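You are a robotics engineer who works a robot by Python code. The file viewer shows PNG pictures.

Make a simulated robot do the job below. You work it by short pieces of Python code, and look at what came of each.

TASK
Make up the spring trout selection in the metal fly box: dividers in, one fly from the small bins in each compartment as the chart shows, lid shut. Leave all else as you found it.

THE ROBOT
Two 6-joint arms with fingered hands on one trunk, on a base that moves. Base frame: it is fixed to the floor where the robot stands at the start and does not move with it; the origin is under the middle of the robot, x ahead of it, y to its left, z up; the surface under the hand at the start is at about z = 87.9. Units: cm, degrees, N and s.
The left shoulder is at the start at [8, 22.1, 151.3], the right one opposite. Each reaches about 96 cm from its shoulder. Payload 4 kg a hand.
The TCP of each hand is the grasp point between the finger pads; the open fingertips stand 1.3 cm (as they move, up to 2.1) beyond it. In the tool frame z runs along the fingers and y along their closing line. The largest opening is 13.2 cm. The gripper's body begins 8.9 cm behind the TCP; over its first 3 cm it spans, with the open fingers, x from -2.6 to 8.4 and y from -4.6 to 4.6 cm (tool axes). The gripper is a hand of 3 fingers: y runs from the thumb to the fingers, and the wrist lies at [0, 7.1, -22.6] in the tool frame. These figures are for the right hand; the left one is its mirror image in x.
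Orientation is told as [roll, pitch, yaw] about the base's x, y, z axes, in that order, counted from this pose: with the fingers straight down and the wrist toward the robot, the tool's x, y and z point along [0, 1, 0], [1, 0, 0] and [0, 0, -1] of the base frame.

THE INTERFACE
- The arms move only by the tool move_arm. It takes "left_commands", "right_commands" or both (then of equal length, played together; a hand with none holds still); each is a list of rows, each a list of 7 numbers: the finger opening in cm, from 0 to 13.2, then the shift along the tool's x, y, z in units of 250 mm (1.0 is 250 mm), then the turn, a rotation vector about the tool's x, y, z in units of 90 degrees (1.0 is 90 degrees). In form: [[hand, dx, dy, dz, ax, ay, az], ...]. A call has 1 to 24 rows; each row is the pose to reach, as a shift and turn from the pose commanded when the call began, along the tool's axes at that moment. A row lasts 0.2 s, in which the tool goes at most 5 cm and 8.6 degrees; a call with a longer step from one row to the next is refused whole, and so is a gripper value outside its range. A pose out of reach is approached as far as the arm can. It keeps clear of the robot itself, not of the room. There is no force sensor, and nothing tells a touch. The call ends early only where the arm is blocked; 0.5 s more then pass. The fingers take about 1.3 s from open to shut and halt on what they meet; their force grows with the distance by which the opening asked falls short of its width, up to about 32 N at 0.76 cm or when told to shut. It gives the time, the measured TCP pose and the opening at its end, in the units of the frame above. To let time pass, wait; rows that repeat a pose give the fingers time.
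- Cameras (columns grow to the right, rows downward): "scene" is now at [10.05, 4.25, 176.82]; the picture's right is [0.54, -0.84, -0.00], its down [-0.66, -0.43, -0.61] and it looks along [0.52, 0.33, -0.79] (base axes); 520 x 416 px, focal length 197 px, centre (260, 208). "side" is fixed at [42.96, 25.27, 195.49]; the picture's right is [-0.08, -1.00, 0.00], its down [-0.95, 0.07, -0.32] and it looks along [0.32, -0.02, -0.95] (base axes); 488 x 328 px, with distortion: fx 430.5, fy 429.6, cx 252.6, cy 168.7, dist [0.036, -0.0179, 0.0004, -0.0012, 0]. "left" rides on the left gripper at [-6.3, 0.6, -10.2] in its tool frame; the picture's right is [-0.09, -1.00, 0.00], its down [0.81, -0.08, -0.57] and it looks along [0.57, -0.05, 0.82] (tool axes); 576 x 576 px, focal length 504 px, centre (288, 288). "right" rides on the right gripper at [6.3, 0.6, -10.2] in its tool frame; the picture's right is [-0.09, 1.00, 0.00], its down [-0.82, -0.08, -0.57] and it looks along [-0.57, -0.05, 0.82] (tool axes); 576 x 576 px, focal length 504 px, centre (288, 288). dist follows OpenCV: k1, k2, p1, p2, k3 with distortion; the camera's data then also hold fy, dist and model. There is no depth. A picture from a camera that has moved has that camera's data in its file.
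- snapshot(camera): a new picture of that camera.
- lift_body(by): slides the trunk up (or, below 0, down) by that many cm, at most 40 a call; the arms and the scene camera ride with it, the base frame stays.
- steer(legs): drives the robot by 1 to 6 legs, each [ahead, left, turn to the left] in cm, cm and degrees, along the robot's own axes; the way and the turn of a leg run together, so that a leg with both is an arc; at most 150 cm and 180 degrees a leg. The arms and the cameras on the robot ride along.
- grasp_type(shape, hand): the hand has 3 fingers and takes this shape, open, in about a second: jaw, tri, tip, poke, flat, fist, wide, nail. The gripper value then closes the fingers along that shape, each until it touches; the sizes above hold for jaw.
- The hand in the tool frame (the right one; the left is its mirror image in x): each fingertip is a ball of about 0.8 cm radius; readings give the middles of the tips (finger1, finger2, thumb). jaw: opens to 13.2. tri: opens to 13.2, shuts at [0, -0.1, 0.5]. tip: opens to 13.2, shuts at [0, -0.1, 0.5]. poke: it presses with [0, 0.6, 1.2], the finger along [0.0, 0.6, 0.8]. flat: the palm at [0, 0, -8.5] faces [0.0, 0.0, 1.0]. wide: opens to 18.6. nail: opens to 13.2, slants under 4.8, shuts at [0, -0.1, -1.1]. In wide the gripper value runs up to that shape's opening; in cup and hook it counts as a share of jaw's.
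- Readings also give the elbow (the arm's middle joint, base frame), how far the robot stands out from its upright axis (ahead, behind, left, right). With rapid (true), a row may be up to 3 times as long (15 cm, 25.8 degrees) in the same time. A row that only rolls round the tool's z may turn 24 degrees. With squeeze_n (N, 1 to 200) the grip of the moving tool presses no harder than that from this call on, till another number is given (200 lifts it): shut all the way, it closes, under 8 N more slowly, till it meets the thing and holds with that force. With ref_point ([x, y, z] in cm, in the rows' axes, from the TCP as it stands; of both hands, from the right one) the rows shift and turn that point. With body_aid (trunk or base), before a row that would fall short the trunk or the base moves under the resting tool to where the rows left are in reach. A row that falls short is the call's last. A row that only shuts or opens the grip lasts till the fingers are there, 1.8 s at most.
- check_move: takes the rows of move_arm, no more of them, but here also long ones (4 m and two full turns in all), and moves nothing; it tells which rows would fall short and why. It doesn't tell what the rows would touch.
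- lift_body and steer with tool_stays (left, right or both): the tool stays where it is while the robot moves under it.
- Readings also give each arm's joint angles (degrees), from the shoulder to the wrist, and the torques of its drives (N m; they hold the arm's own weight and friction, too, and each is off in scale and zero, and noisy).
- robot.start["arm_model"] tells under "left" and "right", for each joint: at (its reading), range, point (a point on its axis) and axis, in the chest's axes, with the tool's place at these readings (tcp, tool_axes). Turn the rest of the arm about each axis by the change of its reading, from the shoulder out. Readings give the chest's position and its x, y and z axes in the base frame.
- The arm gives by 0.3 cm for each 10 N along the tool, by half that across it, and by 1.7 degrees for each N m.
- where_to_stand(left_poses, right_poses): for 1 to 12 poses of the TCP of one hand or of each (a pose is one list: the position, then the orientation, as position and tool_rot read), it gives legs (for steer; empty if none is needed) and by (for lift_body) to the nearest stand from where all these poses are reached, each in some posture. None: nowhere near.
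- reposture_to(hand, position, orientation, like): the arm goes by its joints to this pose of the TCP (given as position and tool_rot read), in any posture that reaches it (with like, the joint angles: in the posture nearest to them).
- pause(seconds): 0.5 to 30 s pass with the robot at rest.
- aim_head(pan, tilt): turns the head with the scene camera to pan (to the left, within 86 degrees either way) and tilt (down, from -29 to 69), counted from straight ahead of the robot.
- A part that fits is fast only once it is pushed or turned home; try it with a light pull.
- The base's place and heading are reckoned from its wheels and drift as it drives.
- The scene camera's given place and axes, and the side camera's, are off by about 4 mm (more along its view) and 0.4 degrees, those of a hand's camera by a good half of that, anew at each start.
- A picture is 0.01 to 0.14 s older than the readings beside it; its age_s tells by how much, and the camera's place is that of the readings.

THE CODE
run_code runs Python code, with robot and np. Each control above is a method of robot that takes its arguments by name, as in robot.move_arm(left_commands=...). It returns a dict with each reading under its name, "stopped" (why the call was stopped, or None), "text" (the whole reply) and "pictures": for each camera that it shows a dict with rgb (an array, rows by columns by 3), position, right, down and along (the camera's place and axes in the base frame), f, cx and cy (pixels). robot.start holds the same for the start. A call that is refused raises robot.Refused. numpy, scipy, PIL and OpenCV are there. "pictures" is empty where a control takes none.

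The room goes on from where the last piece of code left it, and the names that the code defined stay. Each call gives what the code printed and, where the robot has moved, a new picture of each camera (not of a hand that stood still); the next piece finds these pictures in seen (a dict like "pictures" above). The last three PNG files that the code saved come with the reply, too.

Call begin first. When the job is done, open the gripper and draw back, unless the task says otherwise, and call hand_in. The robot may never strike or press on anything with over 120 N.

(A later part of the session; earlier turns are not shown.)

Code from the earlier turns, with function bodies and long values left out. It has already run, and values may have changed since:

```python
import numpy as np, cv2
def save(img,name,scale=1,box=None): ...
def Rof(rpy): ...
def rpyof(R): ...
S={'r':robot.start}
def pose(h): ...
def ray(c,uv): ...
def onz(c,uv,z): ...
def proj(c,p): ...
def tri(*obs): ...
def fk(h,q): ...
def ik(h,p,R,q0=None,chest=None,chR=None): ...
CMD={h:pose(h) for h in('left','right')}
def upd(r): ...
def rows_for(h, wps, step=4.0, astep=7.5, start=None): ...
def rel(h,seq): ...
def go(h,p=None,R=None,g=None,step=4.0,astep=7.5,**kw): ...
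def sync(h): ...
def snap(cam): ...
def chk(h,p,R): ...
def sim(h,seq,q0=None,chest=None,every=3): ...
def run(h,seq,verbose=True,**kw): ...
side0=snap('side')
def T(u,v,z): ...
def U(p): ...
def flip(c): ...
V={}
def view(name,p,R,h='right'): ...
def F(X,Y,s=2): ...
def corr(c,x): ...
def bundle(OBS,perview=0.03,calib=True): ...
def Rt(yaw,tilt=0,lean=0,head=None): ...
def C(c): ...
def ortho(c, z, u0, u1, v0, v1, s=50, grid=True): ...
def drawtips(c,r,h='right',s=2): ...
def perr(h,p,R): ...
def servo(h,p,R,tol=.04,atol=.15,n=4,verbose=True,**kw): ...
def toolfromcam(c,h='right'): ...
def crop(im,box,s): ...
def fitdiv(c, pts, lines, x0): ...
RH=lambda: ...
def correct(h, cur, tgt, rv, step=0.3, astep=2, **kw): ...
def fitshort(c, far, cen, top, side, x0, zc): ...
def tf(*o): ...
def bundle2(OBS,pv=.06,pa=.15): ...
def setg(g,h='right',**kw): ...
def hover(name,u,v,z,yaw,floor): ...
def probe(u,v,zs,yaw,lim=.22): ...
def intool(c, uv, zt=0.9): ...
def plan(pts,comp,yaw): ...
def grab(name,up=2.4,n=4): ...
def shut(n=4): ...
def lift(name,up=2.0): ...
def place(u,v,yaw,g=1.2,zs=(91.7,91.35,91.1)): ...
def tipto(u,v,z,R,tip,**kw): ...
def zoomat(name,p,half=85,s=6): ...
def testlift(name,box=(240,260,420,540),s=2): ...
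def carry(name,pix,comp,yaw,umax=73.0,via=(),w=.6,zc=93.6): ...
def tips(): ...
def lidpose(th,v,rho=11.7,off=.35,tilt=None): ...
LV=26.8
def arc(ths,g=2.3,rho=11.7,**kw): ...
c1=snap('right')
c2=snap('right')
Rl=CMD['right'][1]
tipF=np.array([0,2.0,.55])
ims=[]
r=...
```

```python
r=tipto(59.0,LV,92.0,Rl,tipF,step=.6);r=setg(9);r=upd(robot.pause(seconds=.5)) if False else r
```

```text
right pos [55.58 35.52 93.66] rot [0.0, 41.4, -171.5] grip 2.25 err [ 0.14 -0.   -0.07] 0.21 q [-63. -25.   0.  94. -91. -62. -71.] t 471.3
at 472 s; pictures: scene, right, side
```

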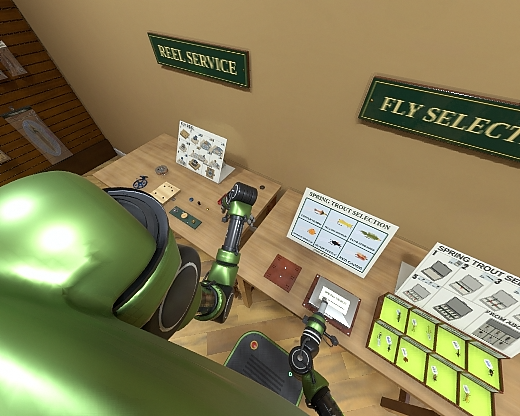

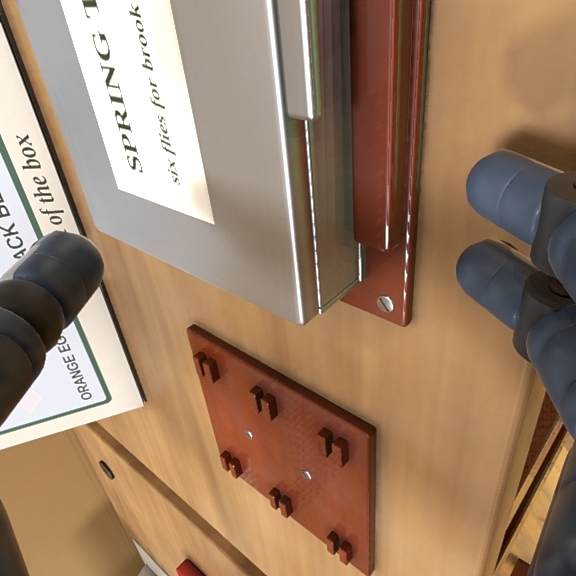

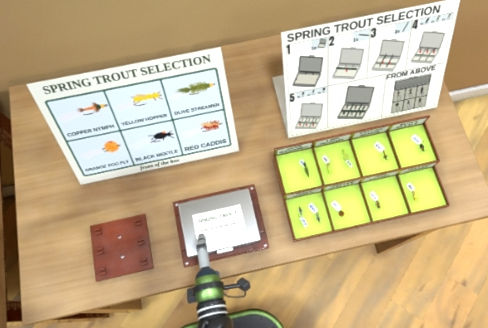

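```python
print(tips(),S['r']['right_joint torques'])
V['seam0']=c=snap('right');seampose=(CMD['right'][0].copy(),CMD['right'][1].copy())
save(crop(np.rot90(c['rgb'][0:360,240:440],-1),(0,0,360,200),4),'a.png')
s=rows_for('right',[(CMD['right'][0]+[0,0,4],Rl,9),(T(62,22.25,98),Rt(160,tilt=15),.4),(T(63.6,22.25,95),Rt(135),.4)],step=2,astep=6)
q=None
for a_,b_,g in s:
    q,e=ik('right',a_,b_,q)
    if e>.1:print('bad',U(a_),q)
r=run('right',s);r=setg(.4);print(tips())
save(flip(snap('right')),'b.png',1.6)
```

```text
[[56.7  25.49 89.76]
 [56.66 28.   89.88]
 [64.55 26.7  96.84]] [-2.96, 1.57, 1.27, 8.55, -0.4, -0.05, 0.43]
right pos [59.55 31.52 94.88] rot [-0.1, 0.2, 143.7] grip 0.82 err [ 0.01 -0.02 -0.12] 0.23 q [ -32.  -10.    0.  103.  -39.  -84. -102.] t 475.5
[[62.16 22.   94.3 ]
 [63.77 23.66 94.41]
 [64.3  21.5  94.52]]
at 476 s; pictures: scene, right, side, a.png, b.png
```

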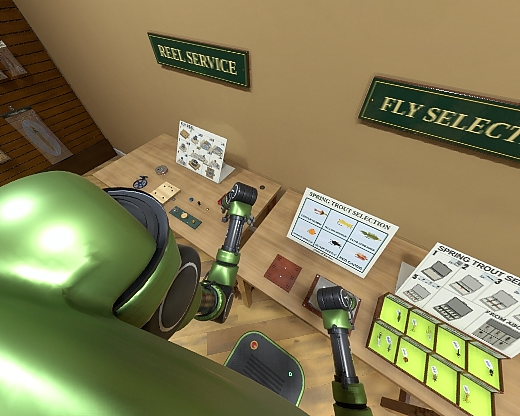

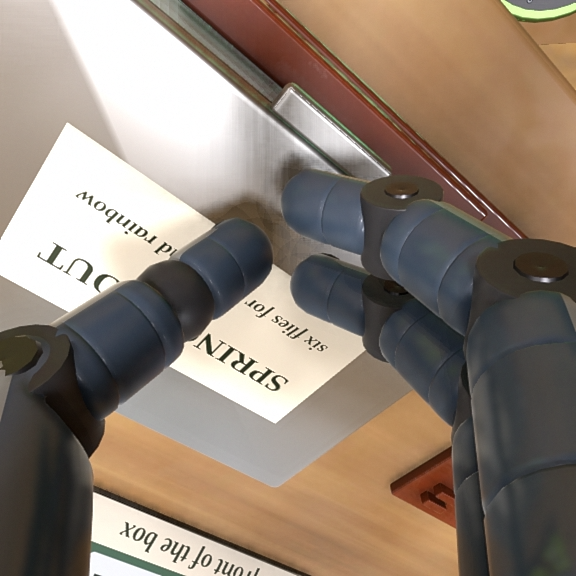

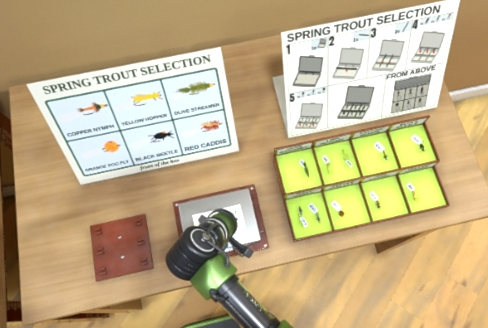

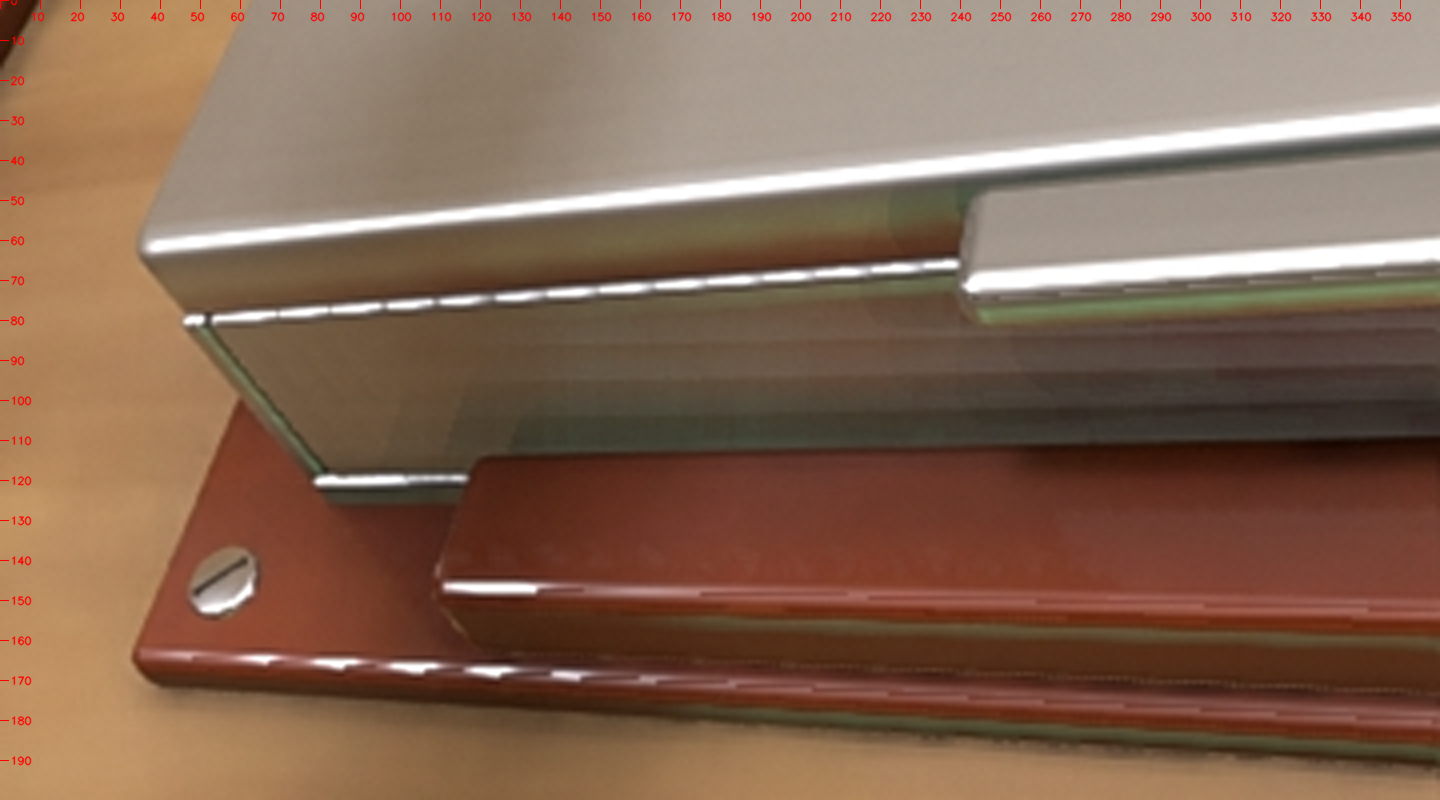

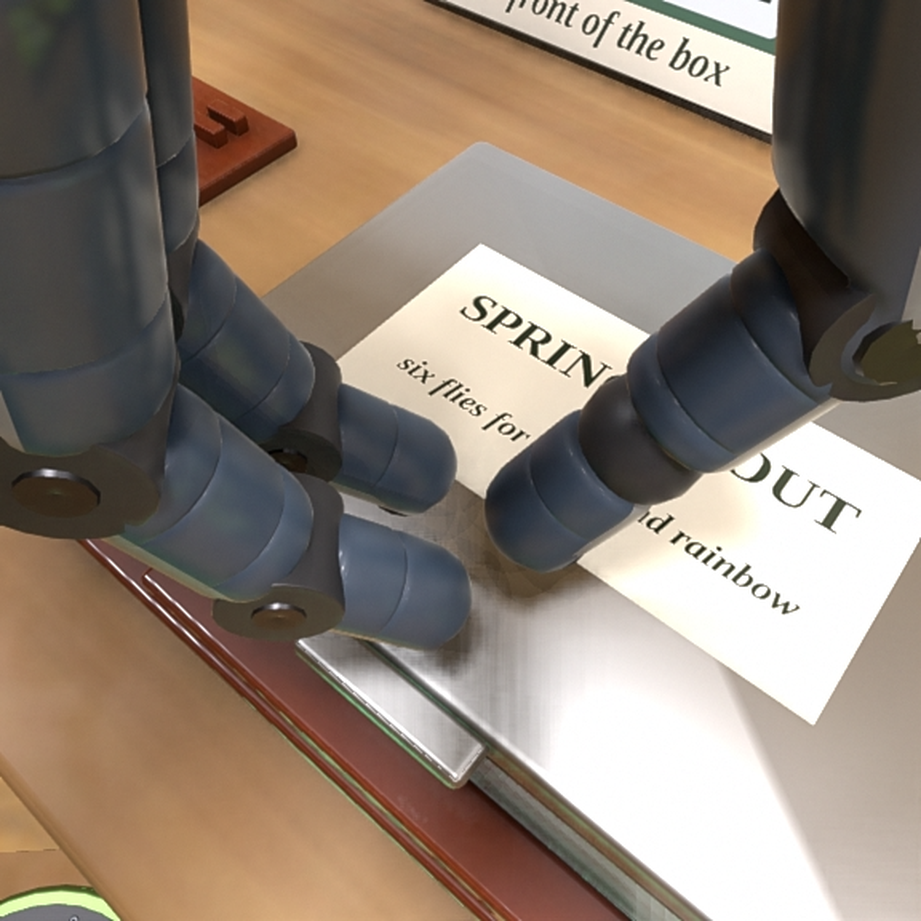

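```python
r=go('right',T(64.3,22.25,93.3),Rt(135),step=.6)
r=probe(64.3,22.25,(92.9,92.65,92.45,92.25,92.05,91.85),135,lim=.42)
r=upd(robot.pause(seconds=.6));print(U(pose('right')[0]),r['right_joint torques'],r['right_fingertips'])
r=go('right',T(64.0,22.25,96),Rt(135),step=1)
```

```text
right pos [60.31 31.49 93.14] rot [-0.1, 0.3, 143.7] grip 0.34 err [ 0.08 -0.16 -0.16] 0.32 q [ -31.   -9.    0.   99.  -39.  -81. -100.] t 477.1
92.9 [64.31 22.23 92.86] [-2.33, 6.91, 2.12, 9.21, -0.02, 0.46, 0.43] [0.5, 0.49, 0.4]
92.65 [64.35 22.23 92.82] [-2.22, 6.43, 2.32, 7.2, 0.07, 0.6, 0.61] [0.5, 0.49, 0.4]
92.45 [64.37 22.18 92.72] [-2.52, 4.71, 2.8, 5.26, 0.54, 0.58, 0.41] [0.5, 0.49, 0.4]
92.25 [64.4  22.16 92.69] [-2.55, 2.15, 1.34, 3.13, 1.38, 0.4, 0.52] [0.5, 0.49, 0.37]
[64.37 22.19 92.72] [-3.03, 1.42, 2.42, 3.57, 1.22, 0.68, 0.6] [[1.21, 0.99, 0.5], [-1.21, 1.03, 0.49], [0.05, -1.09, 0.45]]
right pos [59.84 31.6  95.87] rot [0.2, 0.0, 143.8] grip 0.56 err [-0.1  -0.   -0.13] 0.26 q [ -31.   -9.    0.  104.  -39.  -85. -103.] t 481.8
at 482 s; pictures: scene, right, side
```

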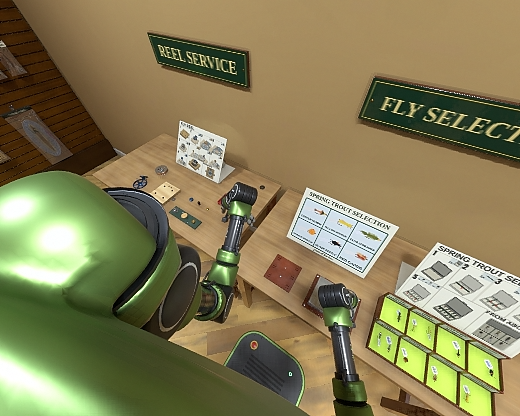

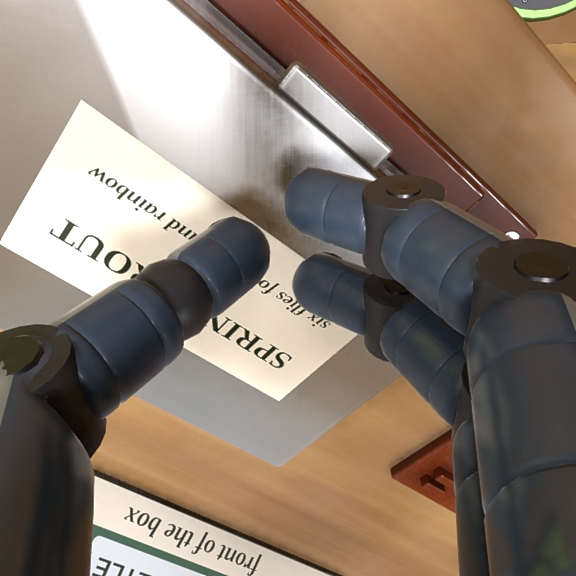

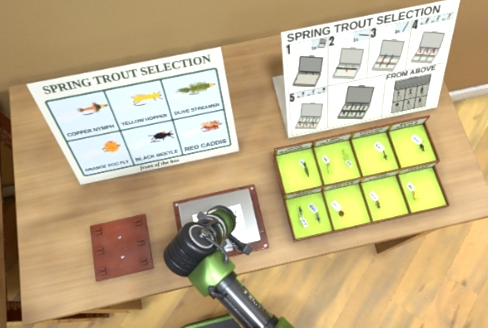

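```python
r=go('right',T(66,14,100),Rt(140),g=11,step=2,astep=6)
for yaw,lean in ((165,25),(155,20),(145,15)):
    c=view('seam1',T(67.5,9,97),Rt(yaw,lean=lean))
    if c: print(yaw,lean);break
save(flip(c),'a.png',2)
```

```text
right pos [63.32 23.61 99.85] rot [0.0, -0.2, 149.0] grip 11.15 err [ 0.17 -0.13 -0.15] 0.42 q [ -15.  -12.    0.  113.  -33.  -78. -124.] t 483.6
IK [65.39 19.03 97.  ] [  14.  -12.    0.  106.   18.  -60. -172.] 2.04
right pos [65.46 18.96 96.77] rot [-18.3, -8.0, 165.0] grip 11.15 err [ 0.07 -0.07 -0.23] 0.31 q [  13.  -12.    0.  108.    9.  -60. -163.] t 485.1
155 20
at 486 s; pictures: scene, right, side, a.png
```

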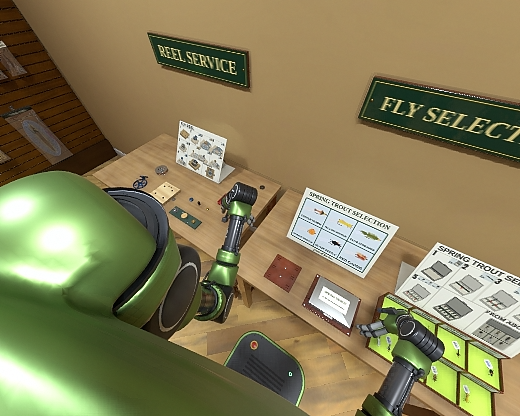

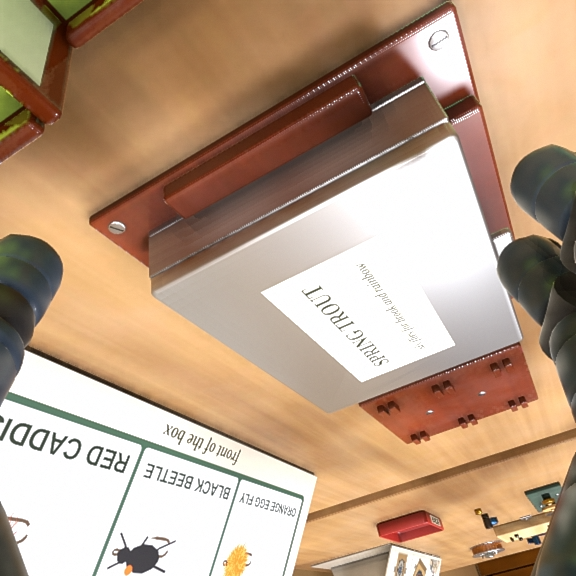

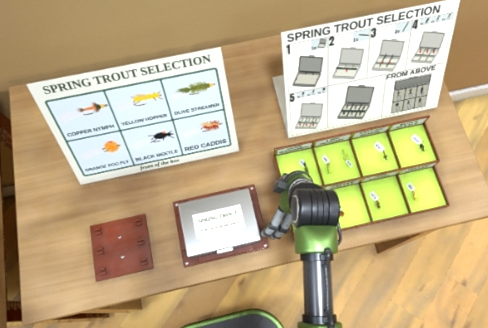

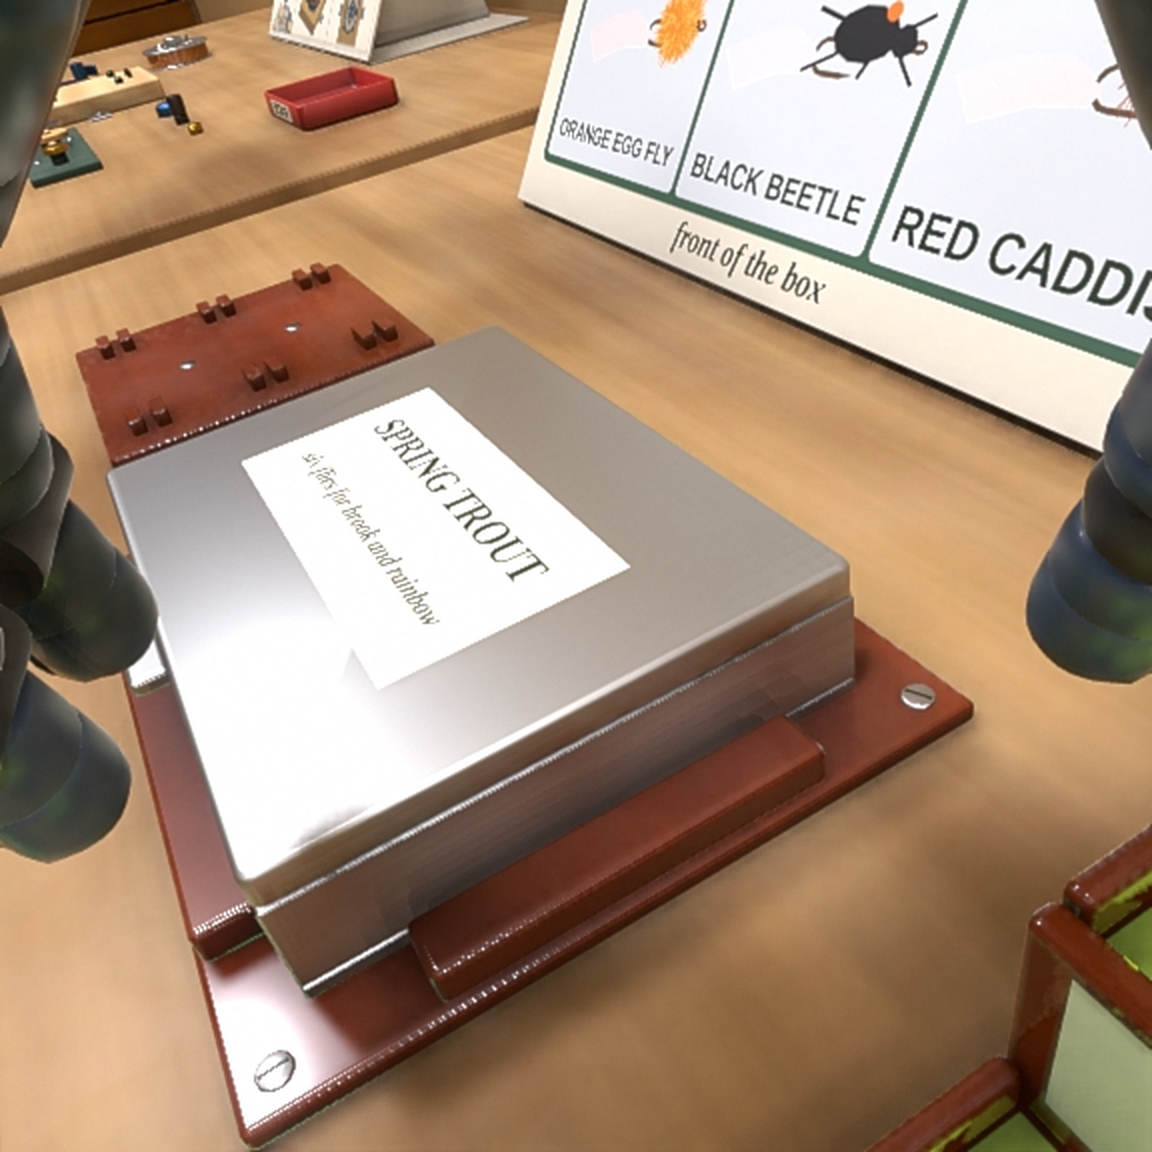

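```python
s=rows_for('right',[(T(66,7,104),Rt(145,lean=10),13),(T(56,-4,112),Rt(120,tilt=20),13),(T(50,-12,114),Rt(110,tilt=25),13)],step=3,astep=6)
q=None;ok=True
for a_,b_,g in s:
    q,e=ik('right',a_,b_,q)
    if e>.1:print('bad',U(a_),q);ok=False
if ok:r=run('right',s,squeeze_n=200)
r=upd(robot.pause(seconds=1));print(r['left_grip_width'],r['right_grip_width'],U(r['left_position']))
c=snap('side');s0=side0['rgb'] if isinstance(side0,dict) else side0
save(np.vstack([crop(s0,(265,110,460,250),5),crop(c['rgb'],(265,110,460,250),5)]),'a.png')
save(np.vstack([s0,c['rgb']]),'b.png',2)
```

```text
STOPPED None ["right hand out of reach, approached as far as the arm can: row 7 (row 7: the arm would meet the robot's body; short by 0.9 cm and 2.0 degrees)"]
right pos [ 59.3    9.22 108.77] rot [-13.1, 4.5, 138.2] grip 13.14 err [ 8.07 13.58 -5.23] 22.99 q [  20.  -27.    0.  137.  -13.  -66. -144.] t 487.4
13.17 13.14 [ 71.1   74.46 110.27]
at 488 s; pictures: scene, right, side, a.png, b.png
```

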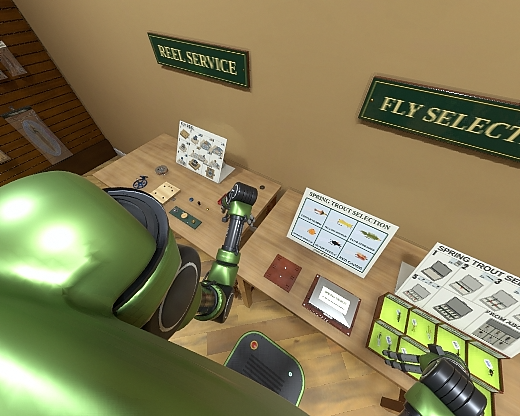

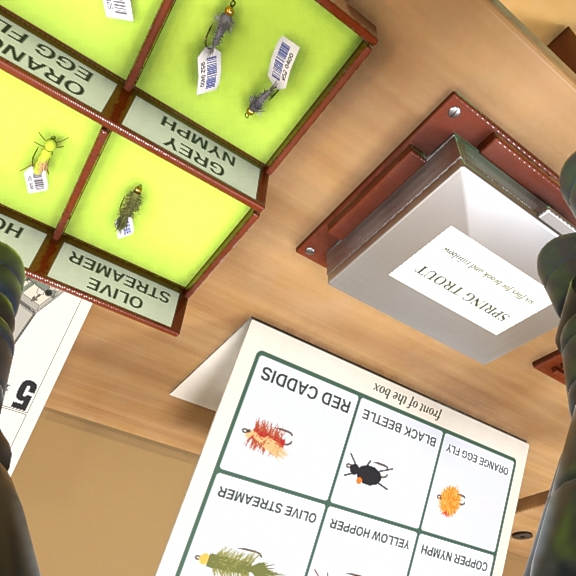

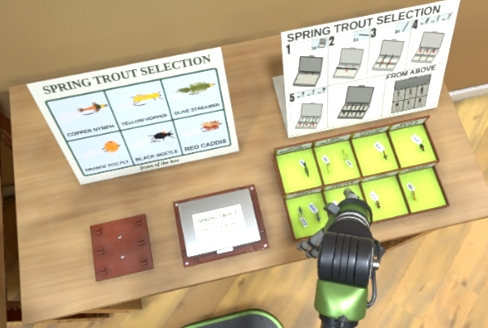

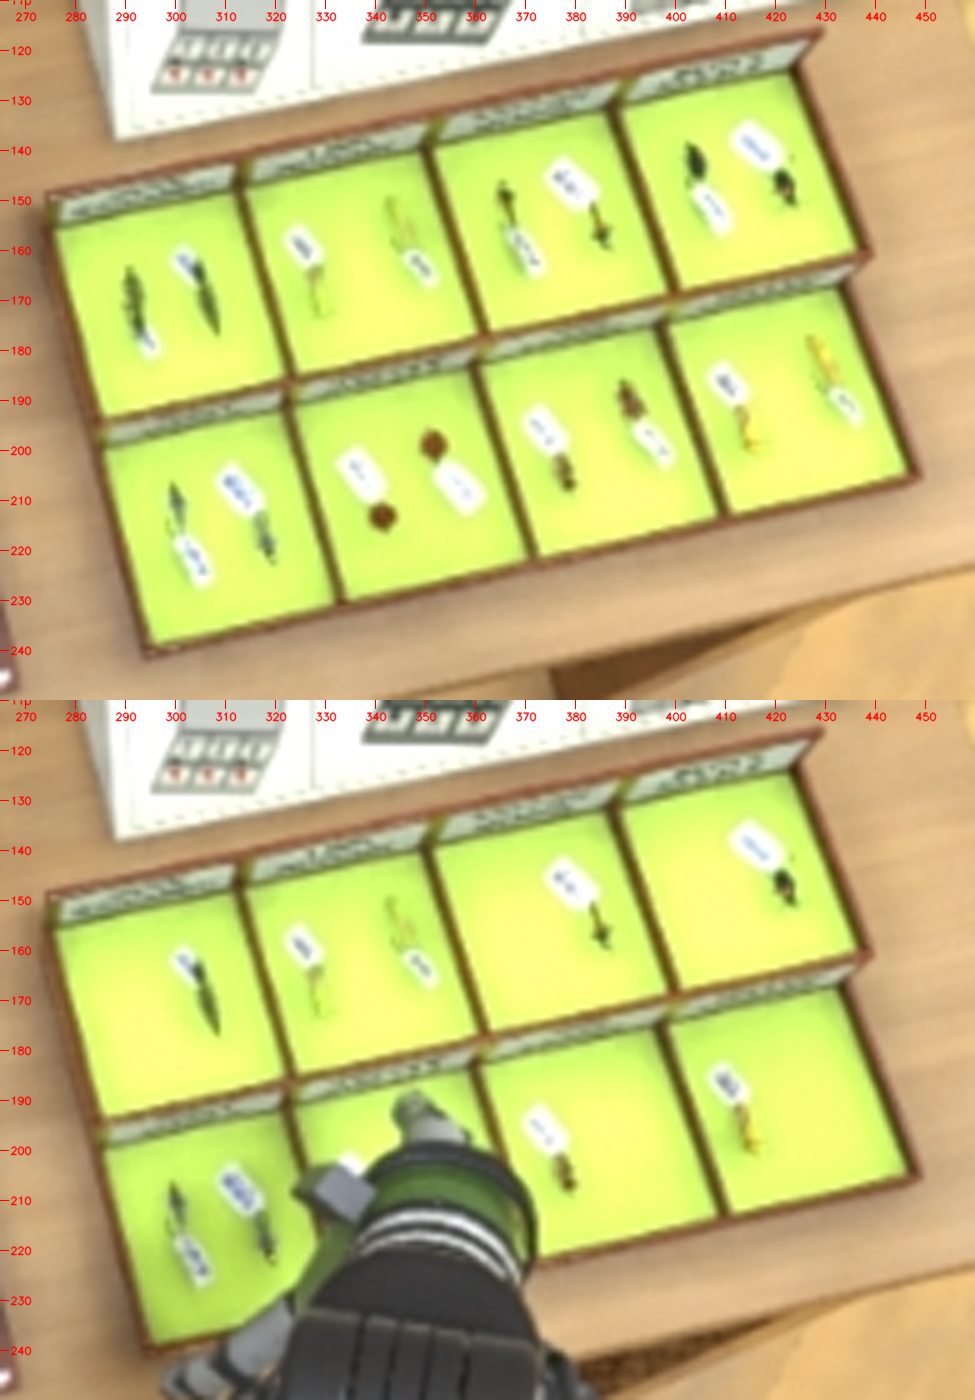

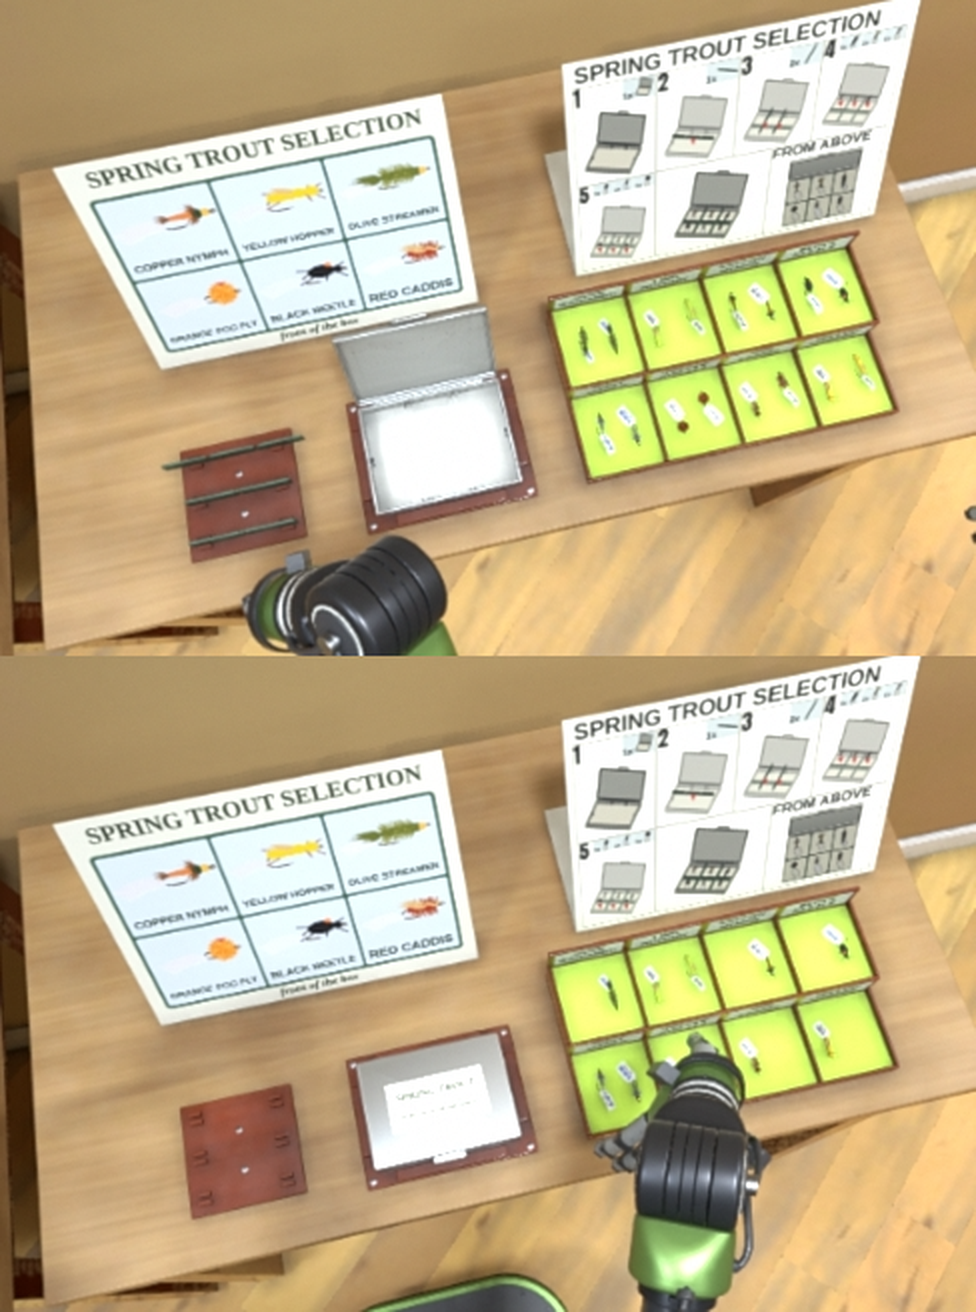

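```python
s=rows_for('right',[(T(62,-8,109),Rt(115,tilt=8),13),(T(56,-36,110),Rt(85,tilt=5),13)],step=3,astep=6)
print(robot.check_move(right_commands=rel('right',s))['text'][:400])
r=run('right',s)
r=upd(robot.pause(seconds=1))
c=snap('side')
save(np.vstack([crop(s0,(265,110,460,250),5),crop(c['rgb'],(265,110,460,250),5)]),'a.png')
```

```text
every row is in reach
right fingertips at the last pose, as now bent (base frame): [[59.0, -19.9, 109.3], [61.4, -19.9, 109.5], [61.1, -34.6, 109.4]]
right pos [ 60.63 -27.18 109.96] rot [-4.6, -0.8, 93.4] grip 13.14 err [-0.14  0.01 -0.04] 0.58 q [  60.   14.    0.  101.  -19.  -80. -146.] t 491.5
at 493 s; pictures: scene, right, side, a.png
```

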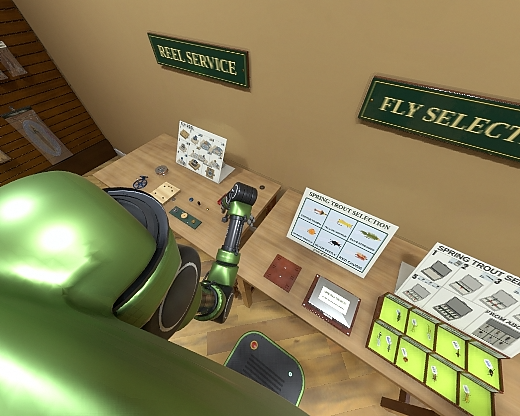

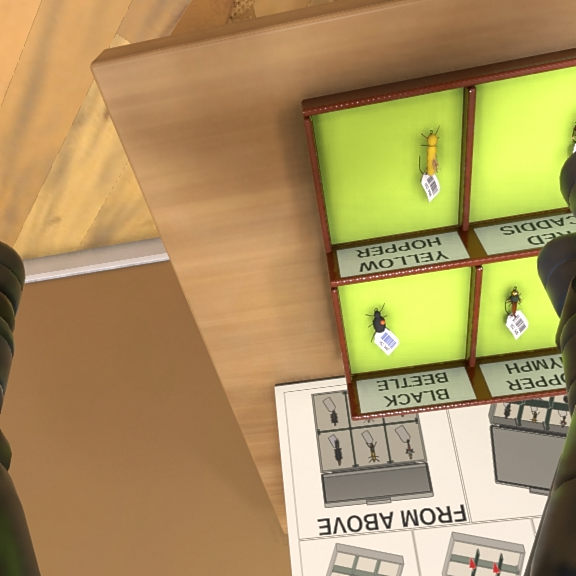

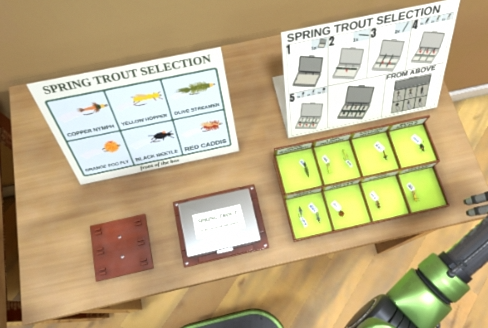

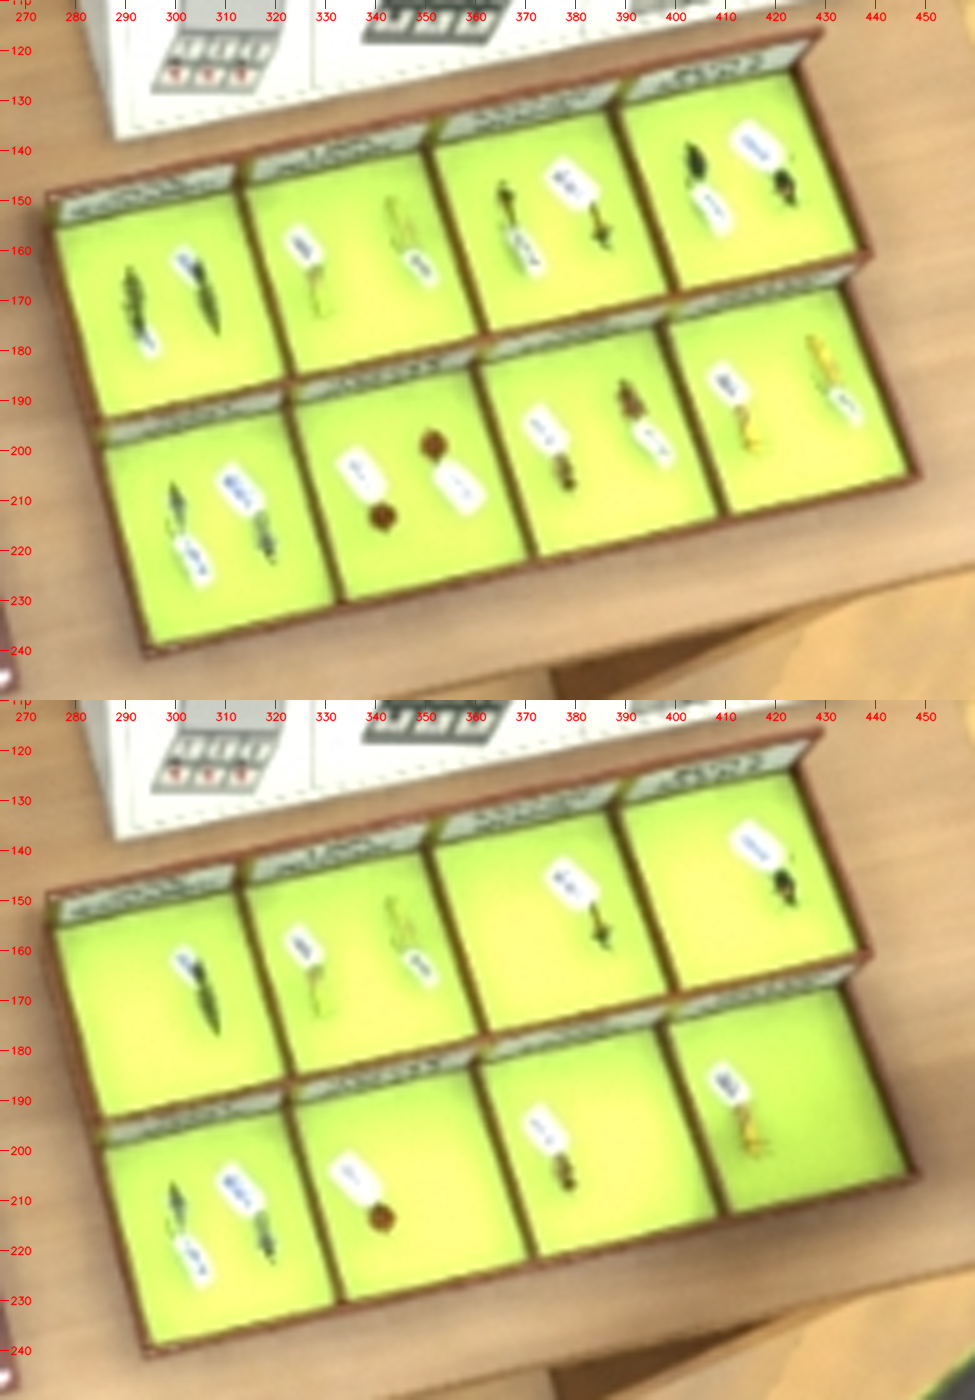

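Request:
hand_in()

```text
Handed in.
```

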